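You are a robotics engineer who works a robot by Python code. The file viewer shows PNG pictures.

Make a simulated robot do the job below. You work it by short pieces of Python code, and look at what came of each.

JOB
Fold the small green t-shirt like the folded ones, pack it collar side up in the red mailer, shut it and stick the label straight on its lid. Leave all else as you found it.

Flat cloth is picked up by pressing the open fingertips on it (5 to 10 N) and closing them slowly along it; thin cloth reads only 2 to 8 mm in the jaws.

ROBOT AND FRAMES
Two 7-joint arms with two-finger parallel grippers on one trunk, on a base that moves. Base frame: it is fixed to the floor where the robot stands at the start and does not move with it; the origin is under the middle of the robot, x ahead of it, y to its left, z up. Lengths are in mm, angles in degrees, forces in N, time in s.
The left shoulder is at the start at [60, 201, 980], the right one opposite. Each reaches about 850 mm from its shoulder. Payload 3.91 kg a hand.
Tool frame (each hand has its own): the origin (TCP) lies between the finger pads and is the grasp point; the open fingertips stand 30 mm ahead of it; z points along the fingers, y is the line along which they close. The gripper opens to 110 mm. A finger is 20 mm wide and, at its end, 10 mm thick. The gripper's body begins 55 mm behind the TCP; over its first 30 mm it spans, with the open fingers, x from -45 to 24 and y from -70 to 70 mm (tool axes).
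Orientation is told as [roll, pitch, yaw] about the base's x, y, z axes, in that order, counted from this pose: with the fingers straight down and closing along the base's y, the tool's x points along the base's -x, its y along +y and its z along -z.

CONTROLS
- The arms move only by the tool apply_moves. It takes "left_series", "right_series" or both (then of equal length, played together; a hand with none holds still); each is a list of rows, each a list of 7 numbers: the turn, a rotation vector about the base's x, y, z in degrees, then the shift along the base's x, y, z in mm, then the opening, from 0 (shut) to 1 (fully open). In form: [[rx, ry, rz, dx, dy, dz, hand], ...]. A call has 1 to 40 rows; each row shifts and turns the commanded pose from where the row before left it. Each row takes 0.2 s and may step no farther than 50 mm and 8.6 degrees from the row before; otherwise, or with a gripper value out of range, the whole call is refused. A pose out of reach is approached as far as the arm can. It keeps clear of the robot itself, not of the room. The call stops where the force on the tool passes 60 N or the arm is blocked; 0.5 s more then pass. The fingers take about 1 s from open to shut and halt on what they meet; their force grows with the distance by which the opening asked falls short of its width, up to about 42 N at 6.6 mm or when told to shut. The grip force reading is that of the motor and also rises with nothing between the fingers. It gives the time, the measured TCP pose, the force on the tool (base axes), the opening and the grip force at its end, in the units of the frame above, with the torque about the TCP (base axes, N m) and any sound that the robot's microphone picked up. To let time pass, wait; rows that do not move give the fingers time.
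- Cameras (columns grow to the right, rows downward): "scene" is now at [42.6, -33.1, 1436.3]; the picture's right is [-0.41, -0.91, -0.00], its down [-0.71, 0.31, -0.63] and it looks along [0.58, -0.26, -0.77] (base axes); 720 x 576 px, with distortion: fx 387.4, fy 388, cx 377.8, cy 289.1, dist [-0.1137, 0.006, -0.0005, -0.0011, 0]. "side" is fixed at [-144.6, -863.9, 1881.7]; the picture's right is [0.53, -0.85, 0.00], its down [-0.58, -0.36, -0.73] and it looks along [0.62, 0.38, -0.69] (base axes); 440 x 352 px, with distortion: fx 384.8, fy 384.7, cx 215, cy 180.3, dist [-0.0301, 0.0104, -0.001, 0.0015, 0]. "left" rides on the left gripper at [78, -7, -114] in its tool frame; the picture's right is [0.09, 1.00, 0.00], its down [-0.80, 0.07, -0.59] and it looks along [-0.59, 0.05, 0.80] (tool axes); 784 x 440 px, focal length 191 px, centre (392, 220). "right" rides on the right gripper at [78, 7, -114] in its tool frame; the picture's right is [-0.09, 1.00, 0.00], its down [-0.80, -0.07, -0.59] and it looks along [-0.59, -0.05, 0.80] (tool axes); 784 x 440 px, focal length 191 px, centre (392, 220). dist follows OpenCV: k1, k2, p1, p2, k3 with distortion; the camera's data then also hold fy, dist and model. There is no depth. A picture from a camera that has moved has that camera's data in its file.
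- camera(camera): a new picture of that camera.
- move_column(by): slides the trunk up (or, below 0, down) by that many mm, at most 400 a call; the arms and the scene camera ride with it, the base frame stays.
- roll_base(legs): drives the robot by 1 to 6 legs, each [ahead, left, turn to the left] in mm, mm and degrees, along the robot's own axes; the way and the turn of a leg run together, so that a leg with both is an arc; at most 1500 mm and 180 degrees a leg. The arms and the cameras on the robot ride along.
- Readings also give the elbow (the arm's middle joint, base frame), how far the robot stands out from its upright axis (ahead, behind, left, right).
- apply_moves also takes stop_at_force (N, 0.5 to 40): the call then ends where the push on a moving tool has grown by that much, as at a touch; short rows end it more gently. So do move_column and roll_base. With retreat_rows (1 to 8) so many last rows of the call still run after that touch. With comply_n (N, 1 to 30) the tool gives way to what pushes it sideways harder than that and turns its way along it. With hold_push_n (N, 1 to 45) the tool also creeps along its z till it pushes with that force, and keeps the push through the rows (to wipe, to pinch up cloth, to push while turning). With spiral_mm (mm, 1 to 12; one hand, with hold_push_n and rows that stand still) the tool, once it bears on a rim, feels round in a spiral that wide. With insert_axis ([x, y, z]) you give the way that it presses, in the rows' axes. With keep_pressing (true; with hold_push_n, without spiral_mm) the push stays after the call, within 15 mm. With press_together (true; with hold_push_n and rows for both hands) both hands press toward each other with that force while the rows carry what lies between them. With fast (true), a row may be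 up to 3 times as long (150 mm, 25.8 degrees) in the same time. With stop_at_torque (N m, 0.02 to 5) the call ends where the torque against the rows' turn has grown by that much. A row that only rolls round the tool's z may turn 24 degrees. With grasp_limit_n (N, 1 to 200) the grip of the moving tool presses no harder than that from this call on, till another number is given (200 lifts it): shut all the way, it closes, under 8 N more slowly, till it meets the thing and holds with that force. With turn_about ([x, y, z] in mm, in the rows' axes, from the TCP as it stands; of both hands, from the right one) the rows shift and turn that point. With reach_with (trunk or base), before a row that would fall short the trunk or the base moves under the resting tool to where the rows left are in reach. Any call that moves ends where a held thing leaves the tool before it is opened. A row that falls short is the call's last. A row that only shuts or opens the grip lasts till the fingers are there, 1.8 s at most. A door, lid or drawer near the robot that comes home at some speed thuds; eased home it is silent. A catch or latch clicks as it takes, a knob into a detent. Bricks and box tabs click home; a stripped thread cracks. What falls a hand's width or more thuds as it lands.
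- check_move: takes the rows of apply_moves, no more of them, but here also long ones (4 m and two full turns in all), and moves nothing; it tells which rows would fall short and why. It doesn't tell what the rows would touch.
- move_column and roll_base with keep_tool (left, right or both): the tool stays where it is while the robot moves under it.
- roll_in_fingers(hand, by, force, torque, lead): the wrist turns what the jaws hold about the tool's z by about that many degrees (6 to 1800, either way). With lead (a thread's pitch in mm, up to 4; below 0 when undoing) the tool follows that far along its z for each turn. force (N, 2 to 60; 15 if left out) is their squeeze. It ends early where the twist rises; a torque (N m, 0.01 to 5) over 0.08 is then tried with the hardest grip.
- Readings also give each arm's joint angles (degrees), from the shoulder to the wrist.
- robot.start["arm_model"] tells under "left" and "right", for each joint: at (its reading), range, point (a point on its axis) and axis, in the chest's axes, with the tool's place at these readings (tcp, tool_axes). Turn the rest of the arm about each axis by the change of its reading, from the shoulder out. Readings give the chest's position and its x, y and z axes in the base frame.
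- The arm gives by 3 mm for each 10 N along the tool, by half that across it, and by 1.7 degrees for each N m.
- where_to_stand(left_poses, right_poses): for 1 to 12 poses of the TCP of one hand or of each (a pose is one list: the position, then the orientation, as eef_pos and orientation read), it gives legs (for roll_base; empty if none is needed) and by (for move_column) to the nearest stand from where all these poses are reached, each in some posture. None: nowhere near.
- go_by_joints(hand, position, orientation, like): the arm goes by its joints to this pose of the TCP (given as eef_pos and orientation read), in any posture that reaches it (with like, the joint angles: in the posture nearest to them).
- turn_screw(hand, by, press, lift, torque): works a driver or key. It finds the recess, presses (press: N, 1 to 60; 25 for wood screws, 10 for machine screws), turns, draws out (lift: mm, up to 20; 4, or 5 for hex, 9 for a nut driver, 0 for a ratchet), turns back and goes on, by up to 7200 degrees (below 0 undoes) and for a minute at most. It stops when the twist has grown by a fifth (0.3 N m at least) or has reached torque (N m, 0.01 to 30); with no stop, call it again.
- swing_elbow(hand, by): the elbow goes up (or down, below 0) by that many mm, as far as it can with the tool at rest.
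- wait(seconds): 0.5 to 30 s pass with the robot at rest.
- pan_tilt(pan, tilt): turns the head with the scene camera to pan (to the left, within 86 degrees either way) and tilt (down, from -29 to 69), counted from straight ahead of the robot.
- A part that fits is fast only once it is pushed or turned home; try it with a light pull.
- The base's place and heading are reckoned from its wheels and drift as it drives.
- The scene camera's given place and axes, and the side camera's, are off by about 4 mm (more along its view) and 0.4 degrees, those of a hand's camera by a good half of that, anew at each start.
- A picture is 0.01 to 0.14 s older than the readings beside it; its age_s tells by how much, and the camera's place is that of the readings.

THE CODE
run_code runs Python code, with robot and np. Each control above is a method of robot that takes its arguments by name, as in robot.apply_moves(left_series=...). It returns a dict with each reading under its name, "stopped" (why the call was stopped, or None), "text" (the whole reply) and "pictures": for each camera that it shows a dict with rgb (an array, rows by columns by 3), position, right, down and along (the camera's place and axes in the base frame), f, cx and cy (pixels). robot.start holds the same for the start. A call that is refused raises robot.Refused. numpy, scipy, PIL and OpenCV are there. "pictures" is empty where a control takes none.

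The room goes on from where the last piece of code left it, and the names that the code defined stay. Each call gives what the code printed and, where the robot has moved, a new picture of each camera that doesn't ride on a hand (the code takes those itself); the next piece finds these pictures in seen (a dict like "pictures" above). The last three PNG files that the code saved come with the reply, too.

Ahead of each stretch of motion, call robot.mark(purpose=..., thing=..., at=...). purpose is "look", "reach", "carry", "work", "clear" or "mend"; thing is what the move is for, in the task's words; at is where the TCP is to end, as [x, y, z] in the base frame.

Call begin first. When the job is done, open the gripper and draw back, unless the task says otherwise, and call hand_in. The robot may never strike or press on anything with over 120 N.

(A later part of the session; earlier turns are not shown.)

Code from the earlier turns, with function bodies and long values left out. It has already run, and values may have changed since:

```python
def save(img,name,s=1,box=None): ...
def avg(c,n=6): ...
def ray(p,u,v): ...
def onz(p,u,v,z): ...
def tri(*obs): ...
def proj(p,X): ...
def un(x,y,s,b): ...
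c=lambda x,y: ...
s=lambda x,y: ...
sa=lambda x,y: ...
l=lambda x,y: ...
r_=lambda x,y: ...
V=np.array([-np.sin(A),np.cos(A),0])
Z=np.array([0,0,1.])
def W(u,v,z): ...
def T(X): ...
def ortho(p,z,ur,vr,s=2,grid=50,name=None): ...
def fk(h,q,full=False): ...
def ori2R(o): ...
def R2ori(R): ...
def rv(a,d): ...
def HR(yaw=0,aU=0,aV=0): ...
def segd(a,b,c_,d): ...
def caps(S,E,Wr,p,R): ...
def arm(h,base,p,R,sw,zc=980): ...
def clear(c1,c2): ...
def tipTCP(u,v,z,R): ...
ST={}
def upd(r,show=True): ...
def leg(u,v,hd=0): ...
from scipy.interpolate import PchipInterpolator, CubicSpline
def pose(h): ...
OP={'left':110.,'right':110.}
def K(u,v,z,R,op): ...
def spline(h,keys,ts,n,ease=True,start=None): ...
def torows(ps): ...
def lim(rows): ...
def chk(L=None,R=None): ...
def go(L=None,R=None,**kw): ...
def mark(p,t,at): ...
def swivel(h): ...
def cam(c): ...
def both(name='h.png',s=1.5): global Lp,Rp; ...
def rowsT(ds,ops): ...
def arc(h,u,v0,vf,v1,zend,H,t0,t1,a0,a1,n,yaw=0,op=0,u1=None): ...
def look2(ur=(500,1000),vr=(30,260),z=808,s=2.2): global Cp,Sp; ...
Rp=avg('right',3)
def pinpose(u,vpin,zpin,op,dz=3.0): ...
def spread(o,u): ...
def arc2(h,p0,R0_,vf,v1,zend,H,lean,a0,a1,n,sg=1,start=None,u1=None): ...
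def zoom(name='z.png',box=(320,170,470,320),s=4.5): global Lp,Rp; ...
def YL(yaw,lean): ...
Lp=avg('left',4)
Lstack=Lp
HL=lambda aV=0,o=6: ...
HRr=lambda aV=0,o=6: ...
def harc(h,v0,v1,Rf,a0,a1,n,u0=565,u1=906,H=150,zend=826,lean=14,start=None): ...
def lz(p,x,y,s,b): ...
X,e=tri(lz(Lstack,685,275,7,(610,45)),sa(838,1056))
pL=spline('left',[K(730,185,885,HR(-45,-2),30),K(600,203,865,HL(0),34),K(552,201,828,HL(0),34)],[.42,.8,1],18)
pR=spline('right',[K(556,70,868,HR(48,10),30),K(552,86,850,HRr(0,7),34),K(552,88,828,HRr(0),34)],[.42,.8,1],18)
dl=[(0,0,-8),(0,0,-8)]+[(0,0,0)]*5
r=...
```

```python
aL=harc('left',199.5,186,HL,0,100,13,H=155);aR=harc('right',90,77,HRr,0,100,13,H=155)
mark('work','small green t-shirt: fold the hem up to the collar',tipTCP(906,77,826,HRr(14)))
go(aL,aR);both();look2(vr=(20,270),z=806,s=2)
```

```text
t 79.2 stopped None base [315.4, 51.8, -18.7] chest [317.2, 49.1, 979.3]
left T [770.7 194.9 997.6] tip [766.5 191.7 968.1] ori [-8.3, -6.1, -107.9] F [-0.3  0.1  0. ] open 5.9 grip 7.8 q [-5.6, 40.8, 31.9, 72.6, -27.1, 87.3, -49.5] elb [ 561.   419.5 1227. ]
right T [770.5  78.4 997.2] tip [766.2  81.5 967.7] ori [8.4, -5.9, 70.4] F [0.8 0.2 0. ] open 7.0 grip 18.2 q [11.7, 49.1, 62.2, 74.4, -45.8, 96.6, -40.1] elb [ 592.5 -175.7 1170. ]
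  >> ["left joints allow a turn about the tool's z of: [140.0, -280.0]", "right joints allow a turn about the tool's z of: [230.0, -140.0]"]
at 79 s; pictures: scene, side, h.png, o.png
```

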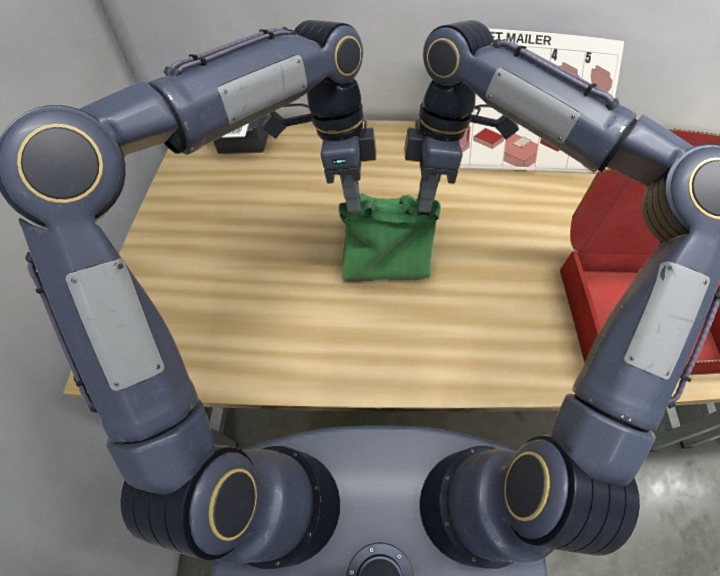

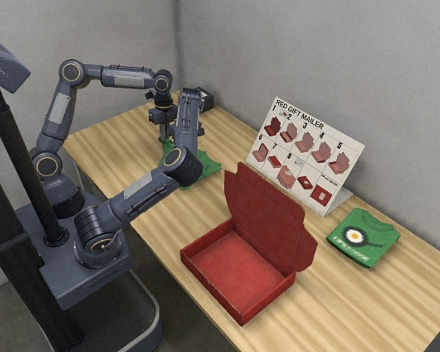

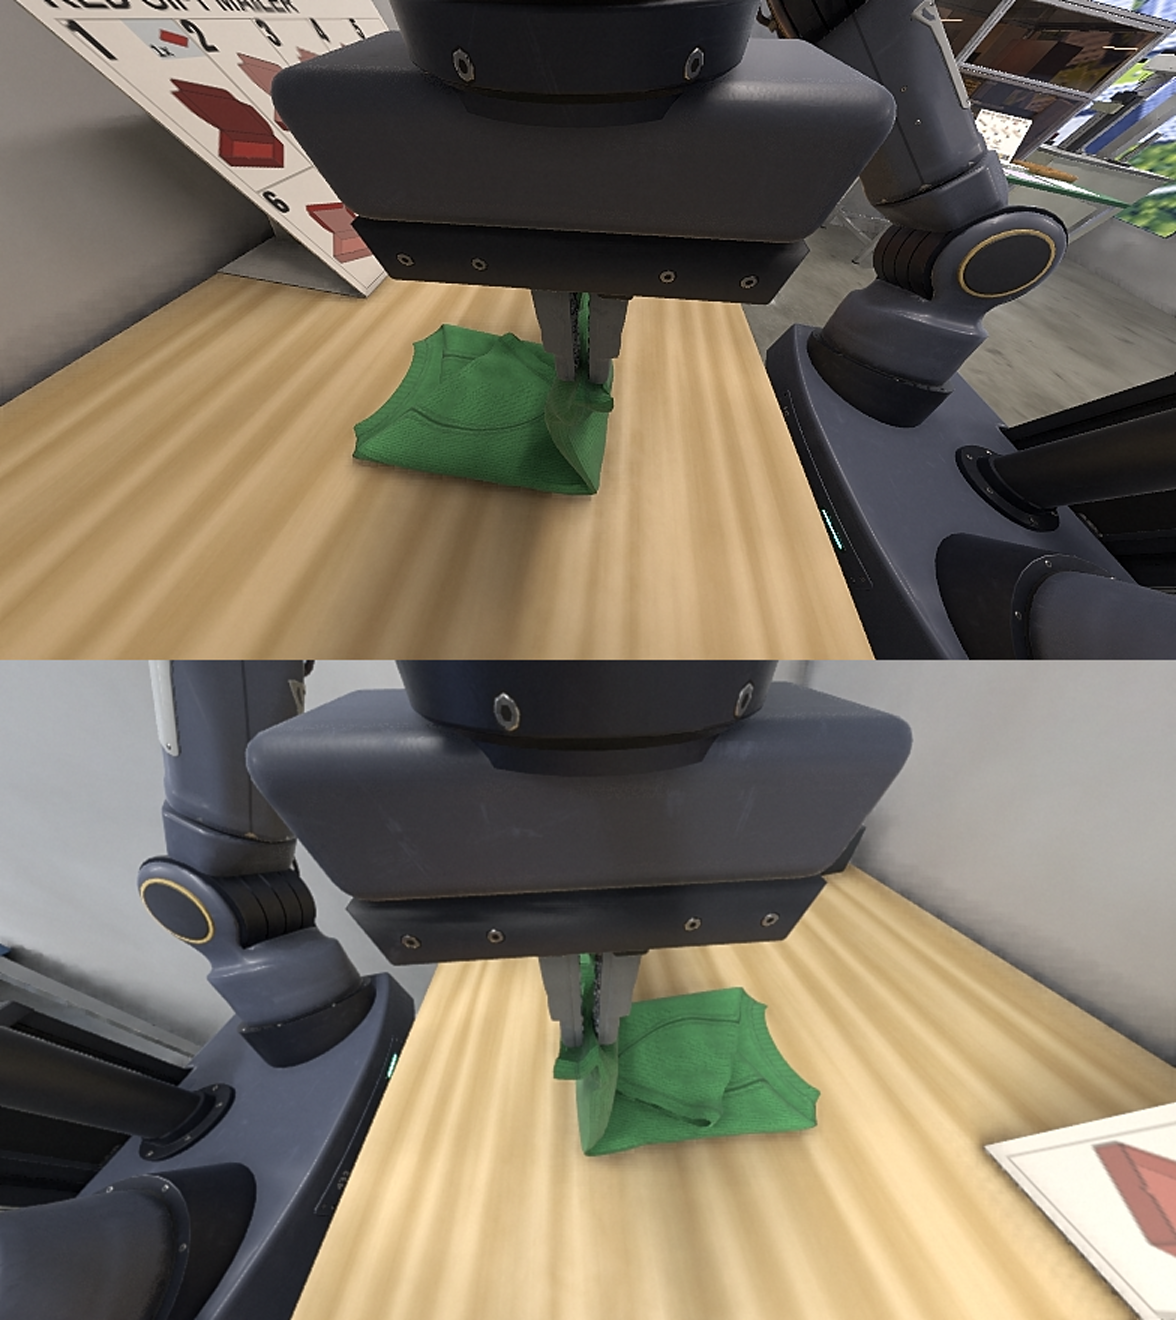

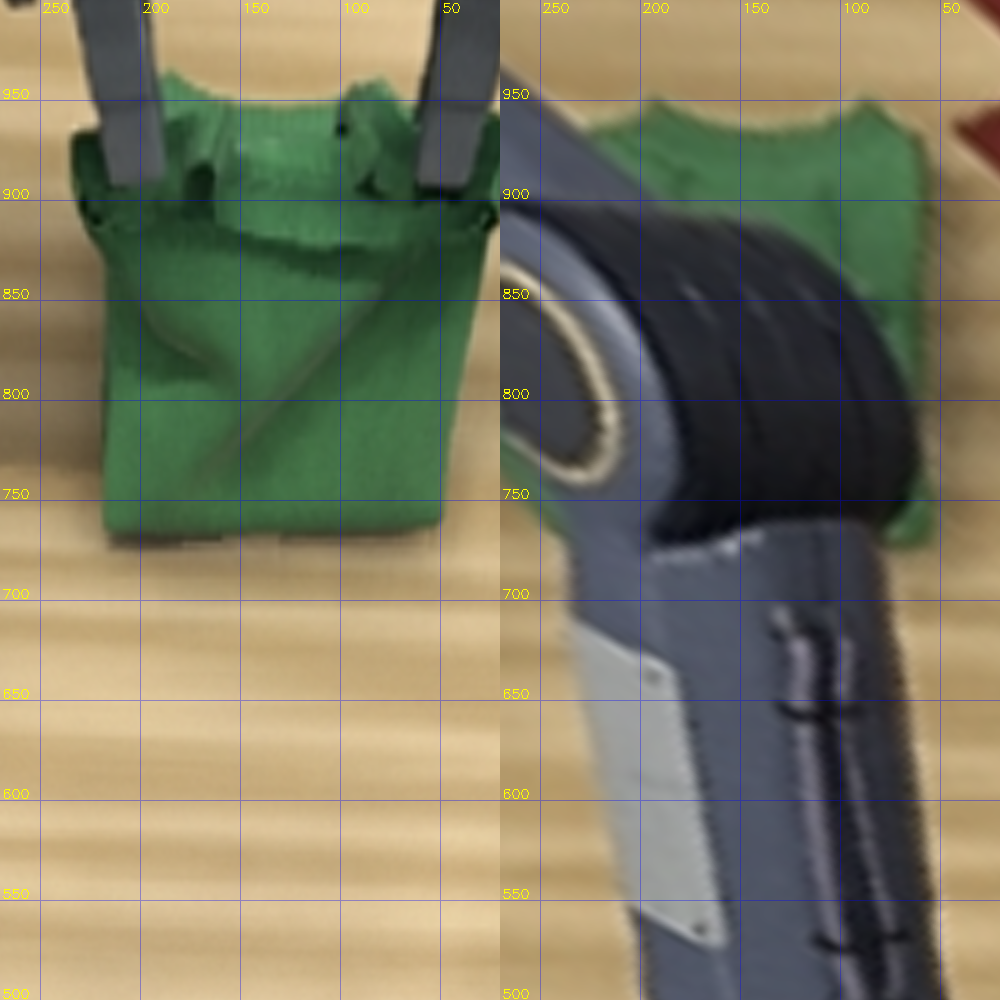

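```python
aL=harc('left',199.5,188,HL,100,180,11,H=152,u1=908,lean=15,zend=824);aR=harc('right',90,75,HRr,100,180,11,H=152,u1=908,lean=15,zend=824)
r=chk(aL,aR)
if 'every row' in r['text']:
    go(aL,aR);both();look2(ur=(690,1010),vr=(20,260),z=815,s=3)
```

```text
L (np.float64(22.5), np.float64(1.5))
R (np.float64(22.6), np.float64(1.4))
every row is in reach
t 82.6 stopped None base [315.4, 51.8, -18.7] chest [318.0, 48.9, 979.3]
left T [915.2 191.2 853.4] tip [907.6 188.3 824.5] ori [-14.8, -5.4, -107.5] F [ 0.1 -0.3  0.6] open 5.8 grip 7.5 q [-10.7, 80.4, 24.2, 17.7, -32.8, 101.7, -69.2] elb [ 668.6  312.7 1054. ]
right T [917.7  72.  854.1] tip [909.9  75.  825.3] ori [15.1, -5.5, 69.4] F [0.7 0.5 0.4] open 6.8 grip 18.1 q [-3.0, 79.9, 49.0, 22.0, -56.4, 104.1, -67.6] elb [ 674.5  -54.4 1041. ]
  >> ["left joints allow a turn about the tool's z of: [100.0, -240.0]", "right joints allow a turn about the tool's z of: [240.0, -100.0]"]
at 83 s; pictures: scene, side, h.png, o.png
```

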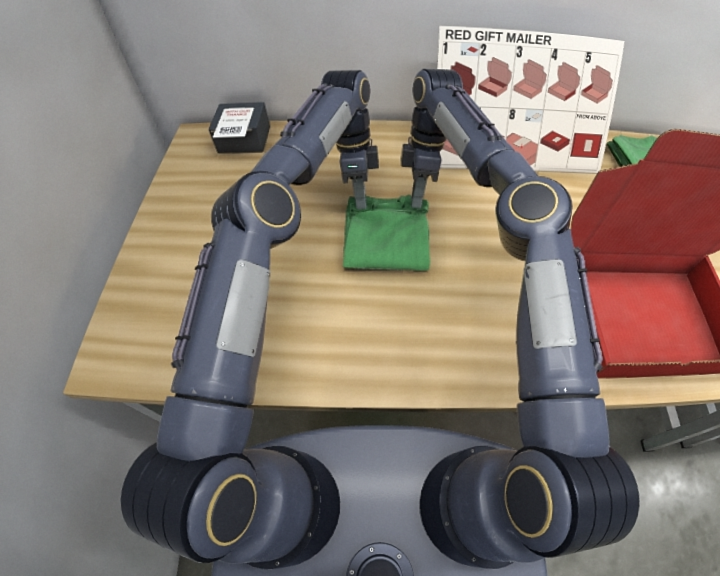

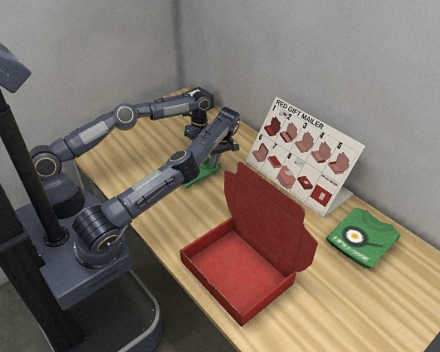

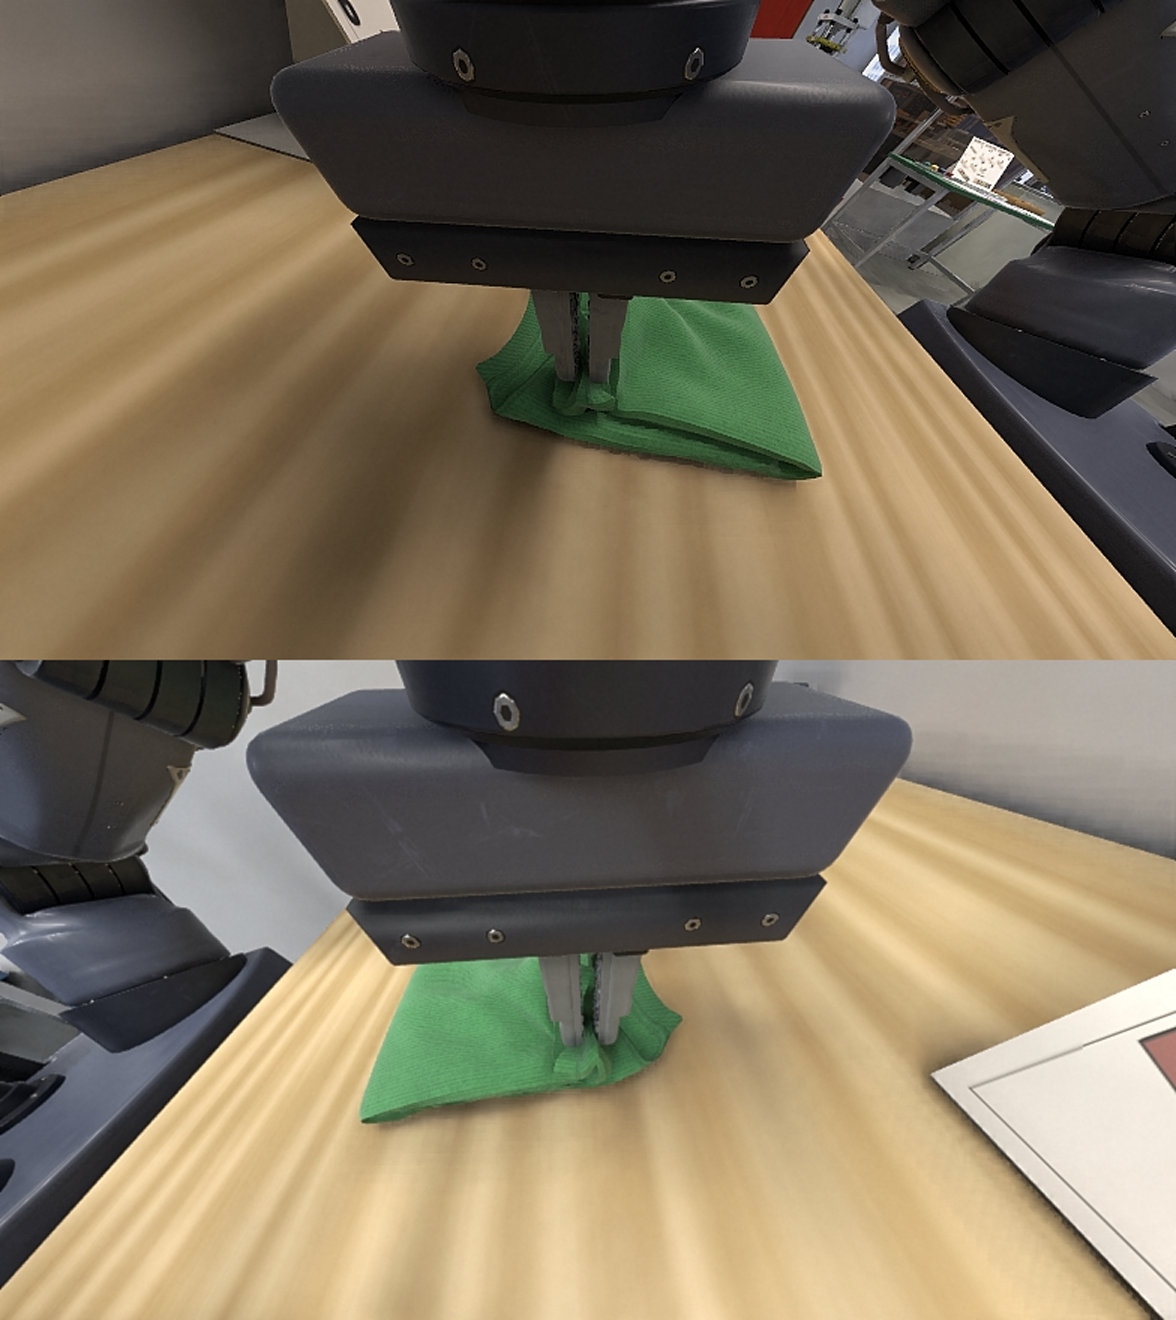

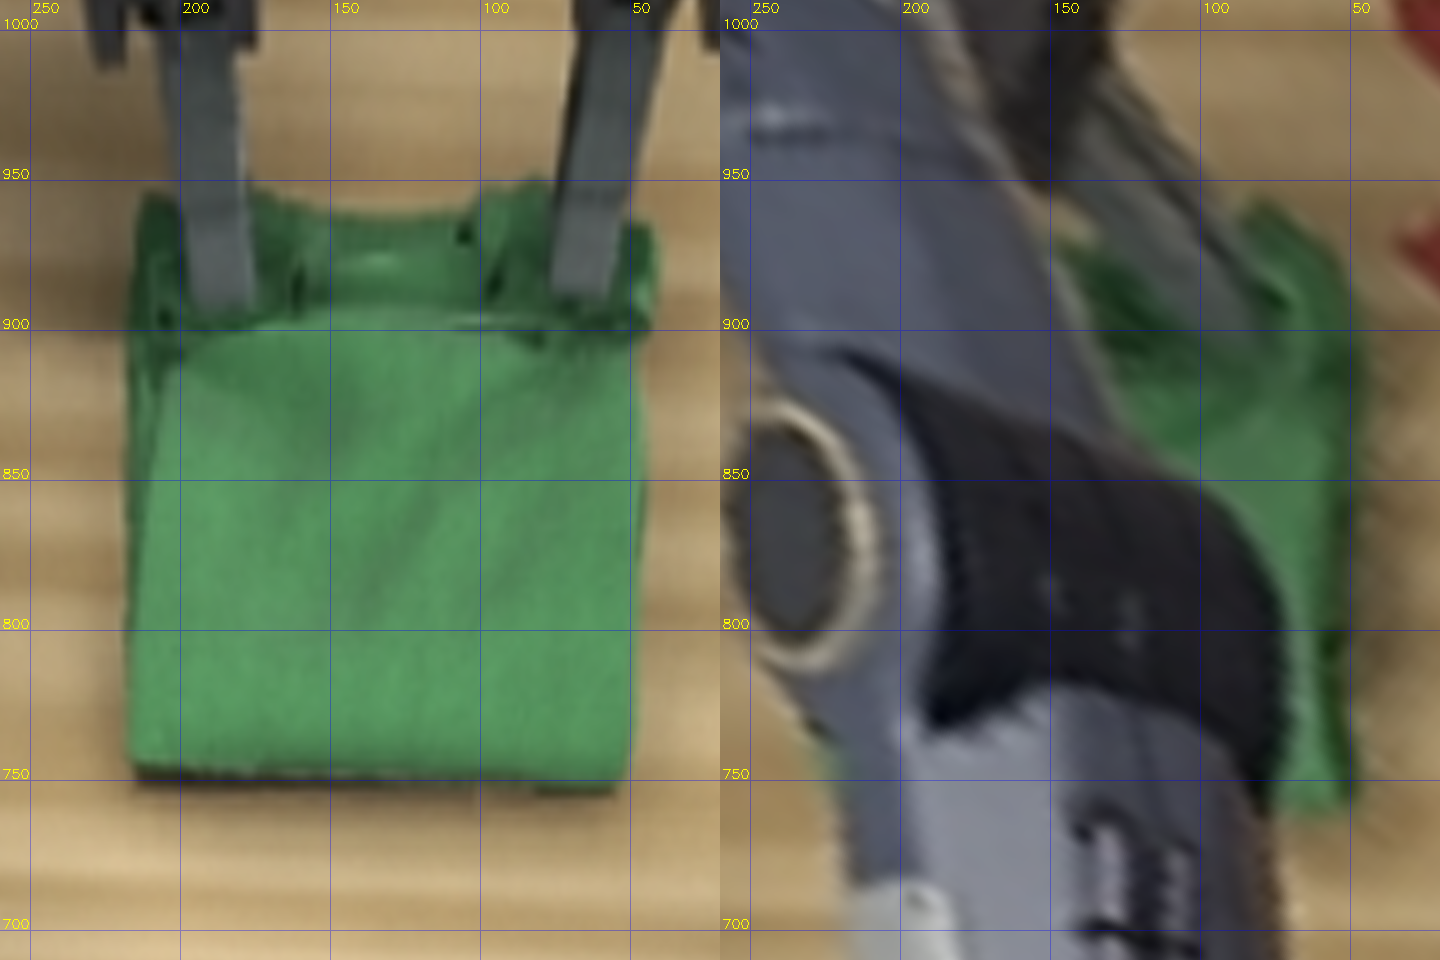

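```python
pL=spline('left',[K(897,192,826,HL(15),0),K(899,192,827,HL(13),18),K(915,192,827,HL(6),18),K(950,192,826,HL(-8),18),K(958,195,850,HL(-12),22),K(900,260,900,HR(-70,-8,-8),30)],[.14,.3,.42,.66,.78,1],19,False)
pR=spline('right',[K(898,80,827,HRr(15),0),K(900,80,828,HRr(13),18),K(916,80,828,HRr(6),18),K(950,80,827,HRr(-8),18),K(958,78,852,HRr(-12),22),K(880,70,900,HRr(-12),30)],[.14,.3,.42,.66,.78,1],19,False)
for p in(pL,pR):
    for i in range(len(p)):
        if 0<p[i][2]<14: p[i]=(p[i][0],p[i][1],14. if i>=4 else 0.)
r=chk(pL,pR)
if 'every row' in r['text']:
    mark('clear','small green t-shirt',pR[-1][0])
    go(pL,pR);both();look2(ur=(690,1010),vr=(20,260),z=815,s=3)
```

```text
L (np.float64(35.0), np.float64(5.0))
R (np.float64(32.6), np.float64(3.1))
every row is in reach
t 87.7 stopped None base [315.4, 51.8, -18.7] chest [317.5, 49.1, 979.3]
left T [896.1 263.8 928.7] tip [900.2 259.5 899.3] ori [4.7, -10.5, -90.2] F [-0.1  0.2  0. ] open 30.0 grip 0.0 q [1.3, 48.2, 24.9, 64.9, -34.2, 68.4, -44.6] elb [ 592.8  434.7 1189. ]
right T [872.   66.4 928.4] tip [878.3  69.6 899.3] ori [-12.3, -6.1, 72.1] F [ 0.2 -0.3 -0.3] open 30.8 grip 0.0 q [13.5, 54.0, 55.8, 75.2, -63.5, 74.2, -43.9] elb [ 608.3 -178.7 1144. ]
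  >> ["left joints allow a turn about the tool's z of: [140.0, -260.0]", "right joints allow a turn about the tool's z of: [280.0, -130.0]"]
at 88 s; pictures: scene, side, h.png, o.png
```

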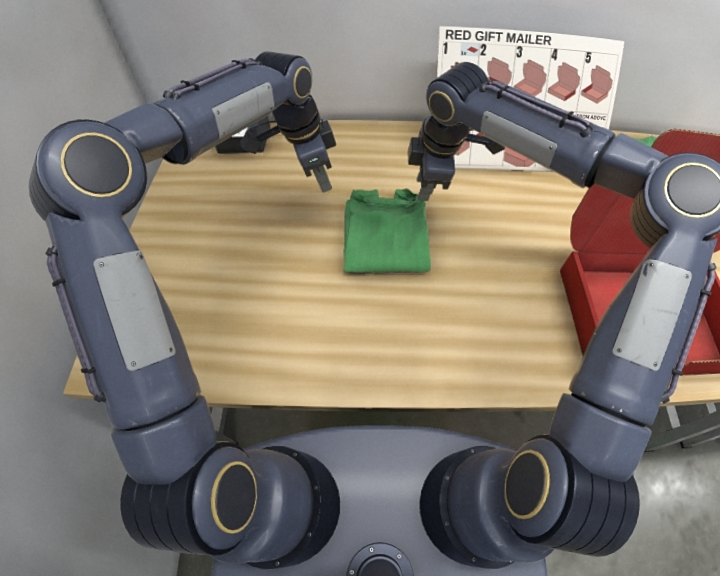

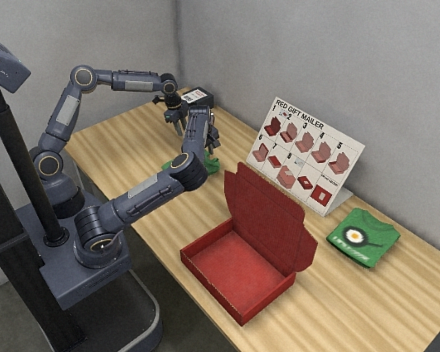

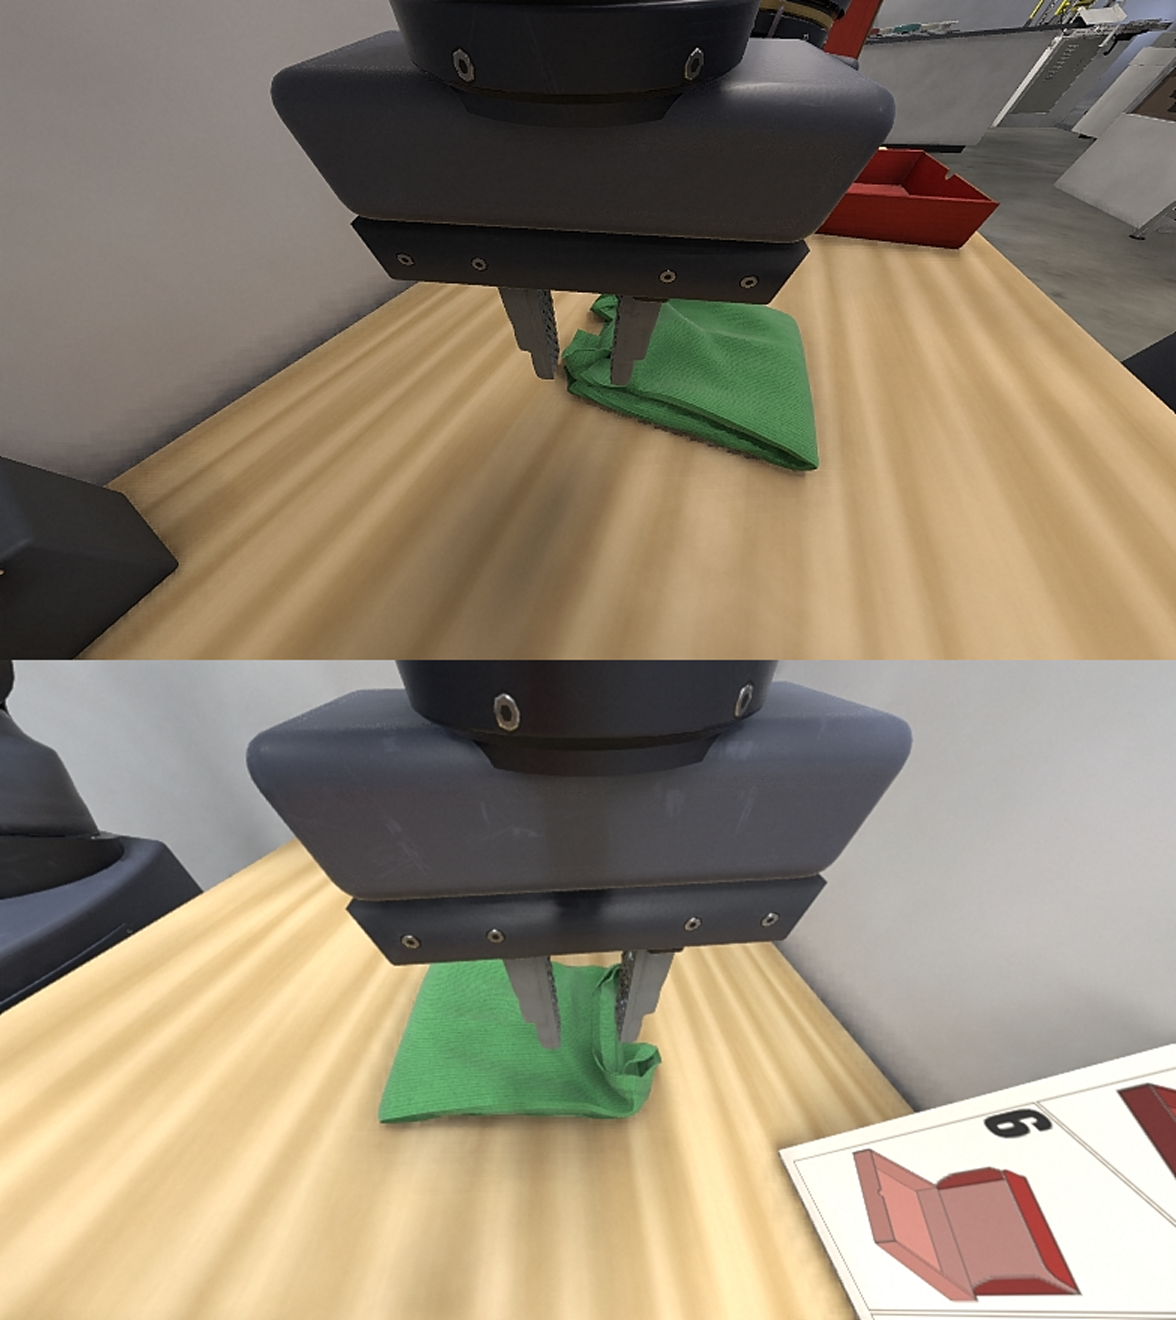

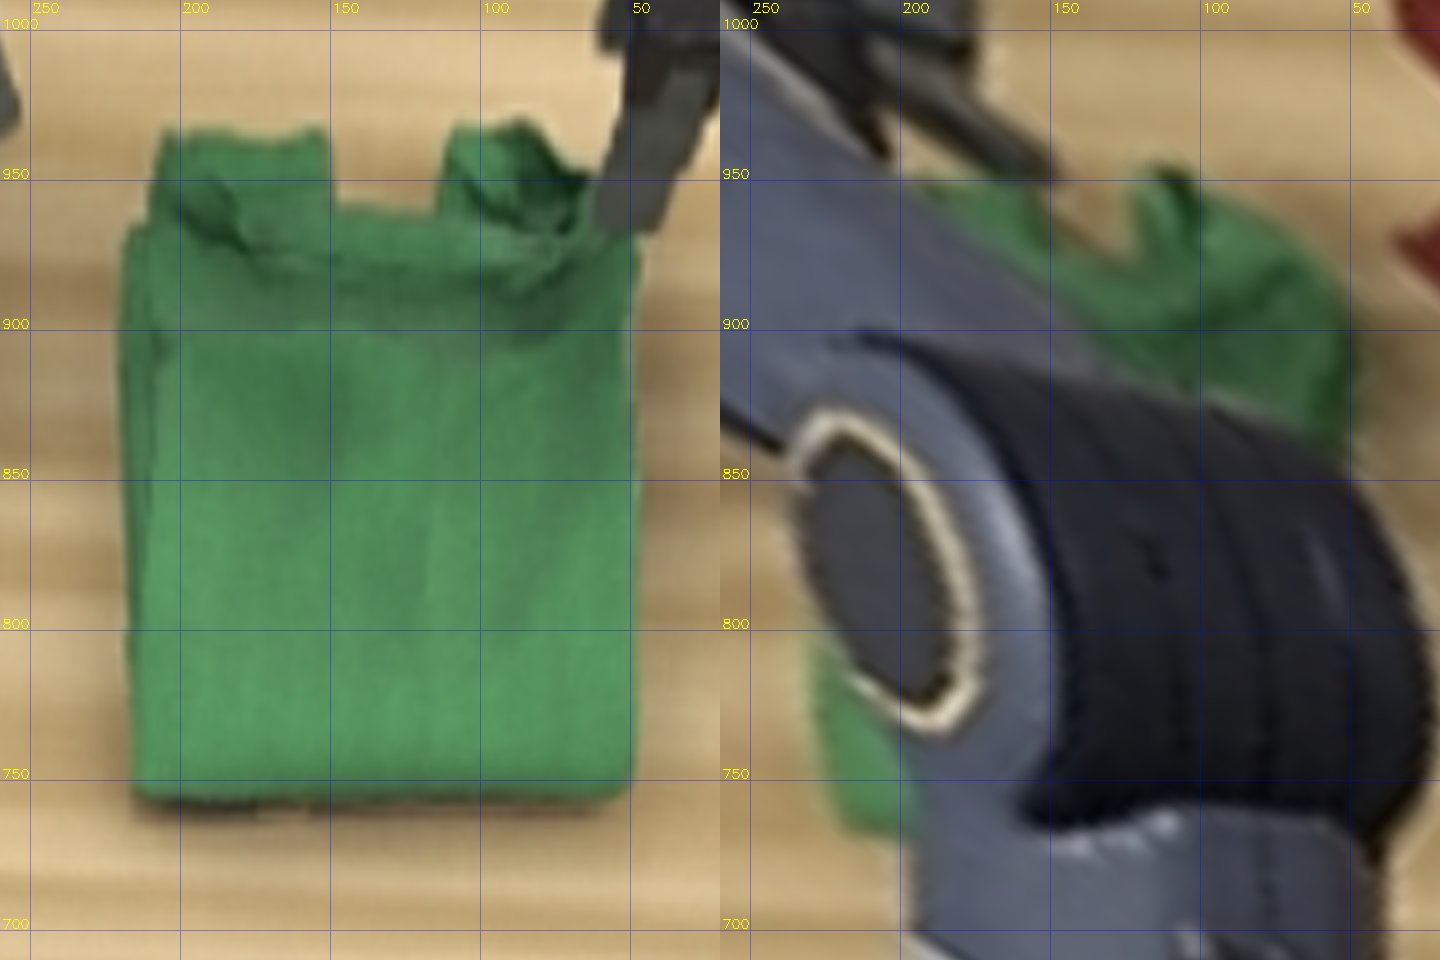

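```python
def PR(side,yaw,lean,aV=0):
    "pair hand: closing across the fold; lean = top of the hand toward the pair's right side; yaw turns the pair"
    return rv(Z,yaw)@HR(-90 if side=='L' else 90,lean,aV)
def pair(u,v,z,yaw,lL,lR,op,aV=0,half=54):
    d=T(rv(Z,yaw)@V)*half
    return K(u+d[0],v+d[1],z,PR('L',yaw,lL,aV),op),K(u-d[0],v-d[1],z,PR('R',yaw,lR,aV),op)
def pairpath(keys,ts,n,ease=True,start=None):
    "keys: (u,v,z,yaw,leanL,leanR,op,aV); the first is the start"
    ks=np.array(keys,float);s=np.linspace(0,1,n+1)
    if ease:
        a=min(.25,2.5/n);vv=np.minimum(1,np.minimum((s[:-1]+.5/n)/a,(1-s[:-1]-.5/n)/a));s=np.r_[0,np.cumsum(vv)]/vv.sum()
    X=PchipInterpolator([0]+list(ts),ks)(np.clip(s,0,1)*ts[-1]);P_=[pair(*x) for x in X]
    L=[p[0] for p in P_];R=[p[1] for p in P_]
    if start is None: L[0]=(*pose('left'),OP['left']);R[0]=(*pose('right'),OP['right'])
    return L,R
for ub,vb in [(185,-290),(200,-290),(185,-330)]:
    du,dv=281-ub,151-vb
    hov=pair(756,133,840,0,0,13,38,-8)
    pL=spline('left',[hov[0]],[1],4);pR=spline('right',[hov[1]],[1],4)
    L1_,R1_=pairpath([(760,133,808,0,0,13,0,-8),(800,133,950,0,3,16,0,-4),(780,150,1040,-30,12,26,0,0),(648+du,-243+dv,1085,-90,25,40,0,0)],[.3,.55,1],14,start=1)
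    L2_,R2_=pairpath([(648+du,-243+dv,1085,-90,25,40,0,0),(648+du,-243+dv,1005,-90,25,40,0,0),(648+du,-438+dv,824,-90,25,40,0,0),(648+du,-470+dv,824,-90,25,40,0,0)],[.25,.85,1],10,start=1)
    print(ub,vb);chk(pL+L1_+L2_[1:],pR+R1_+R2_[1:])
```

```text
185 -290
L (np.float64(73.6), np.float64(13.9))
R (np.float64(73.6), np.float64(14.0))
every row is in reach
200 -290
L (np.float64(73.6), np.float64(13.9))
R (np.float64(73.6), np.float64(14.0))
every row is in reach
185 -330
L (np.float64(73.6), np.float64(13.9))
R (np.float64(73.6), np.float64(14.0))
every row is in reach
at 88 s; pictures: scene, side
```

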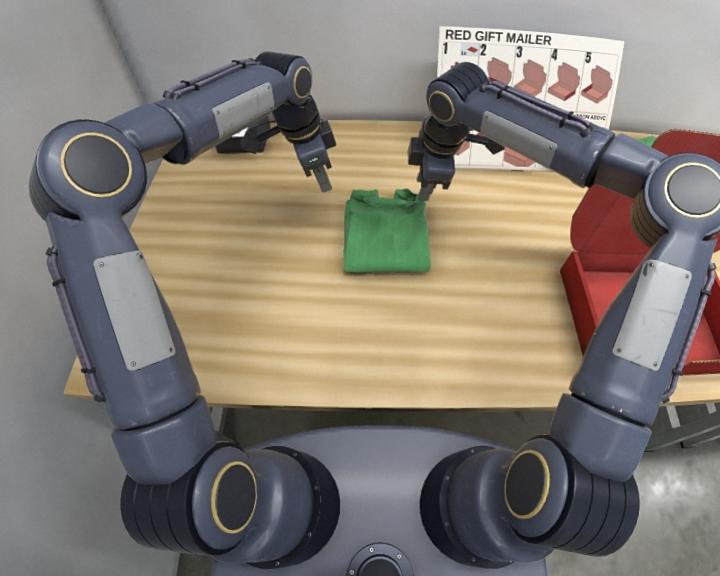

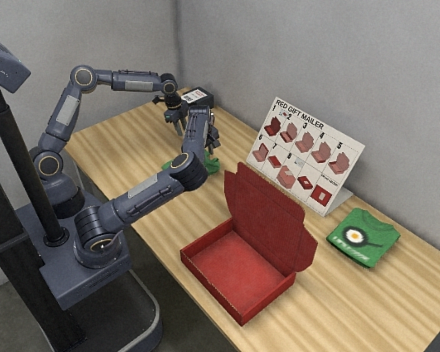

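```python
hov=pair(762,133,836,0,0,13,38,-8)
pL=spline('left',[K(800,205,880,PR('L',5,-2,-8),36),hov[0]],[.6,1],9);pR=spline('right',[K(795,77,878,PR('R',0,11,-9),36),hov[1]],[.6,1],9)
r=chk(pL,pR)
if 'every row' in r['text']:
    mark('reach','small green t-shirt: folded edge',pR[-1][0])
    go(pL,pR);both()
    a=ortho(Lp,810,(700,850),(120,270),4,grid=20);b=ortho(Rp,810,(700,850),(10,160),4,grid=20)
    save(np.hstack([a,b]),'p.png');zoom(box=(300,170,480,340),s=4)
```

```text
L (np.float64(31.4), np.float64(4.0))
R (np.float64(22.3), np.float64(1.4))
every row is in reach
t 90.0 stopped None base [315.4, 51.8, -18.7] chest [316.9, 49.0, 978.8]
left T [757.5 186.4 865.8] tip [761.7 186.5 836.1] ori [8.1, 0.1, -108.6] F [-0.1  0.1  0.2] open 37.0 grip 0.0 q [-10.2, 42.0, 21.9, 97.6, -46.2, 54.7, -32.5] elb [ 563.4  400.2 1229. ]
right T [757.9  72.3 865.3] tip [761.9  78.9 836.3] ori [-8.1, -12.7, 73.0] F [ 0.3 -0.1 -0.5] open 36.8 grip 0.0 q [25.3, 48.9, 58.1, 103.4, -61.7, 59.0, -32.4] elb [ 572.8 -229.  1150. ]
  >> ["left joints allow a turn about the tool's z of: [150.0, -280.0]", "right joints allow a turn about the tool's z of: [300.0, -140.0]"]
at 90 s; pictures: scene, side, h.png, p.png, z.png
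```

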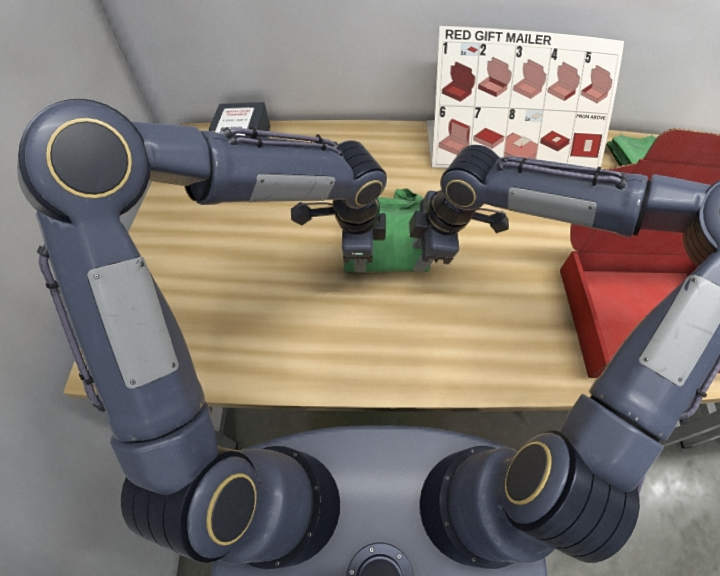

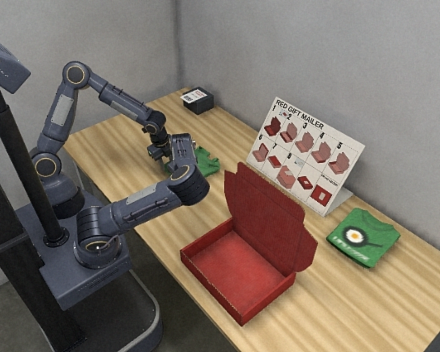

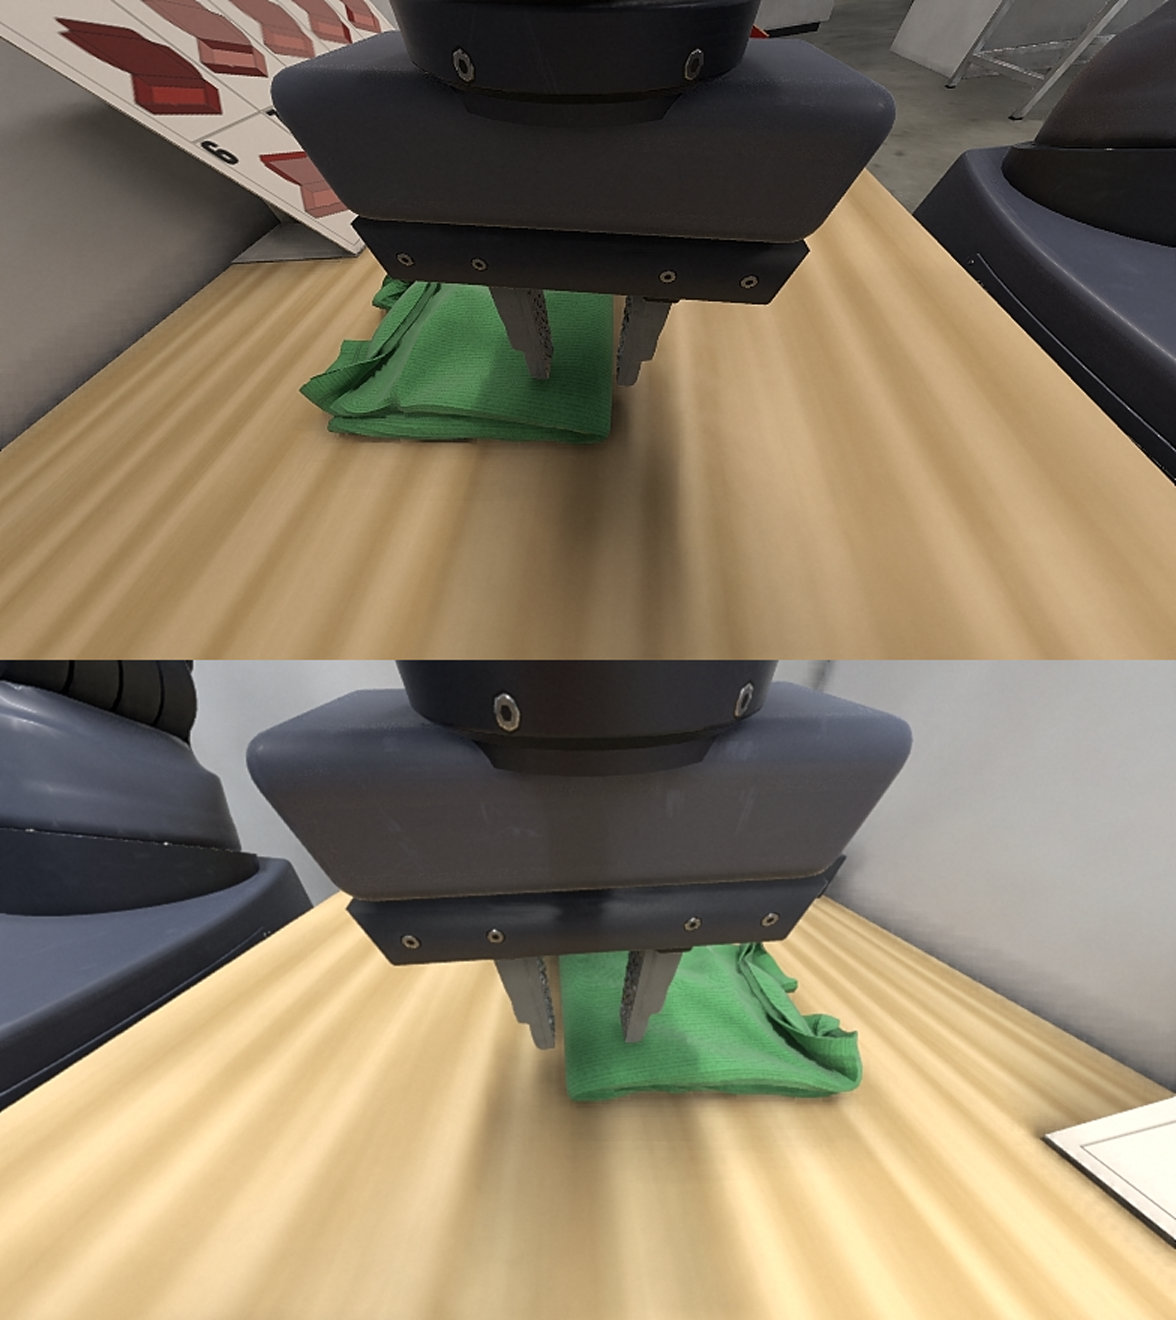

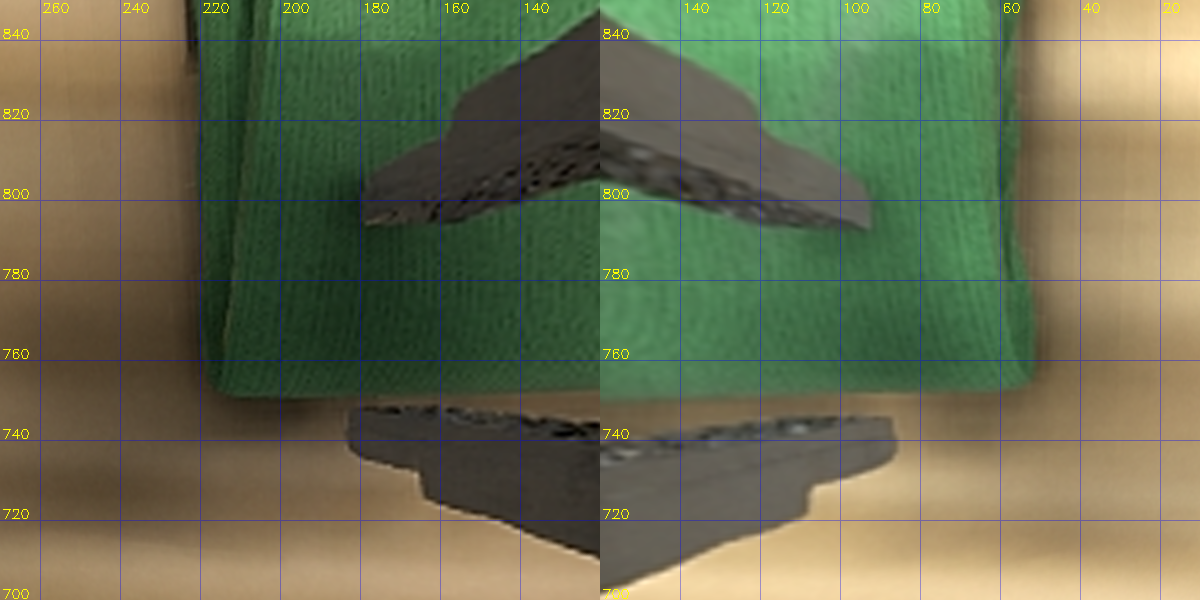

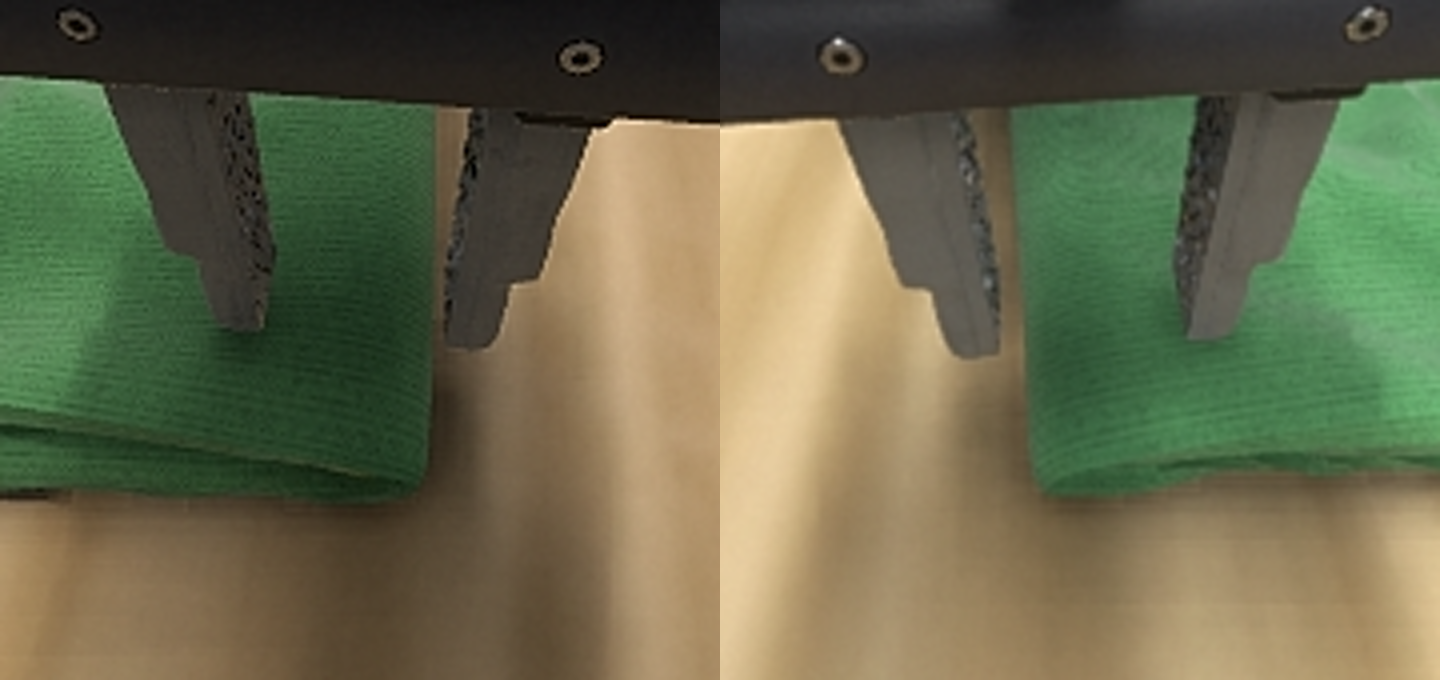

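```python
dl=[(.5,0,-9),(.5,0,-9),(0,0,-4)]+[(0,0,0)]*5;dr=[(1.5,0,-9),(1.5,0,-9),(0,0,-3)]+[(0,0,0)]*5
r=upd(robot.apply_moves(left_series=rowsT(dl,[38]*8),right_series=rowsT(dr,[38]*8),hold_push_n=7))
print(r['left_ft_torque'],r['right_ft_torque'])
zoom('z0.png',box=(300,170,480,340),s=4)
if min(ST['left_ft_force'][2],ST['right_ft_force'][2])>4.5:
    ops=[34,30,26,22,18,14,0,0,0,0];sh=[2,2,2,2,2,2,1.5,0,0,0]
    r=upd(robot.apply_moves(left_series=rowsT([(x,0,0) for x in sh],ops),right_series=rowsT([(x,0,0) for x in sh],ops),hold_push_n=7))
    OP.update(left=0,right=0)
    zoom(box=(300,170,480,340),s=4)
```

```text
t 91.7 stopped None base [315.4, 51.8, -18.7] chest [316.1, 49.1, 978.9]
left T [759.8 186.2 836.2] tip [764.1 186.2 806.5] ori [8.3, -0.1, -108.7] F [-1.7  0.3  6.2] open 37.0 grip 0.0 q [-10.2, 45.1, 19.8, 98.4, -48.8, 50.5, -30.6] elb [ 577.4  393.4 1218. ]
right T [762.1  75.  835. ] tip [766.3  81.7 806. ] ori [-8.4, -12.7, 73.0] F [-0.1 -1.4  6.1] open 37.0 grip 0.4 q [24.2, 52.0, 54.3, 103.6, -65.5, 55.4, -30.8] elb [ 585.1 -224.8 1137. ]
  >> ["left joints allow a turn about the tool's z of: [150.0, -280.0]", "right joints allow a turn about the tool's z of: [300.0, -140.0]"]
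[-0.08, -0.05, -0.01] [-0.05, -0.1, 0.0]
t 94.0 stopped None base [315.4, 51.8, -18.7] chest [315.9, 49.4, 978.9]
left T [773.  185.5 837.9] tip [777.2 185.6 808.2] ori [8.0, 0.2, -109.0] F [-2.1 -0.4  6.5] open 7.4 grip 22.3 q [-9.9, 46.6, 20.1, 95.0, -48.1, 52.4, -33.1] elb [ 583.1  392.2 1212. ]
right T [775.4  75.2 836.4] tip [779.3  82.  807.4] ori [-8.1, -12.8, 73.0] F [-2.1  1.3  8.6] open 7.2 grip 19.2 q [23.5, 53.2, 54.1, 100.3, -64.5, 56.7, -33.2] elb [ 590.4 -221.9 1132. ]
  >> ["left joints allow a turn about the tool's z of: [150.0, -280.0]", "right joints allow a turn about the tool's z of: [300.0, -140.0]"]
at 95 s; pictures: scene, side, z0.png, z.png
```

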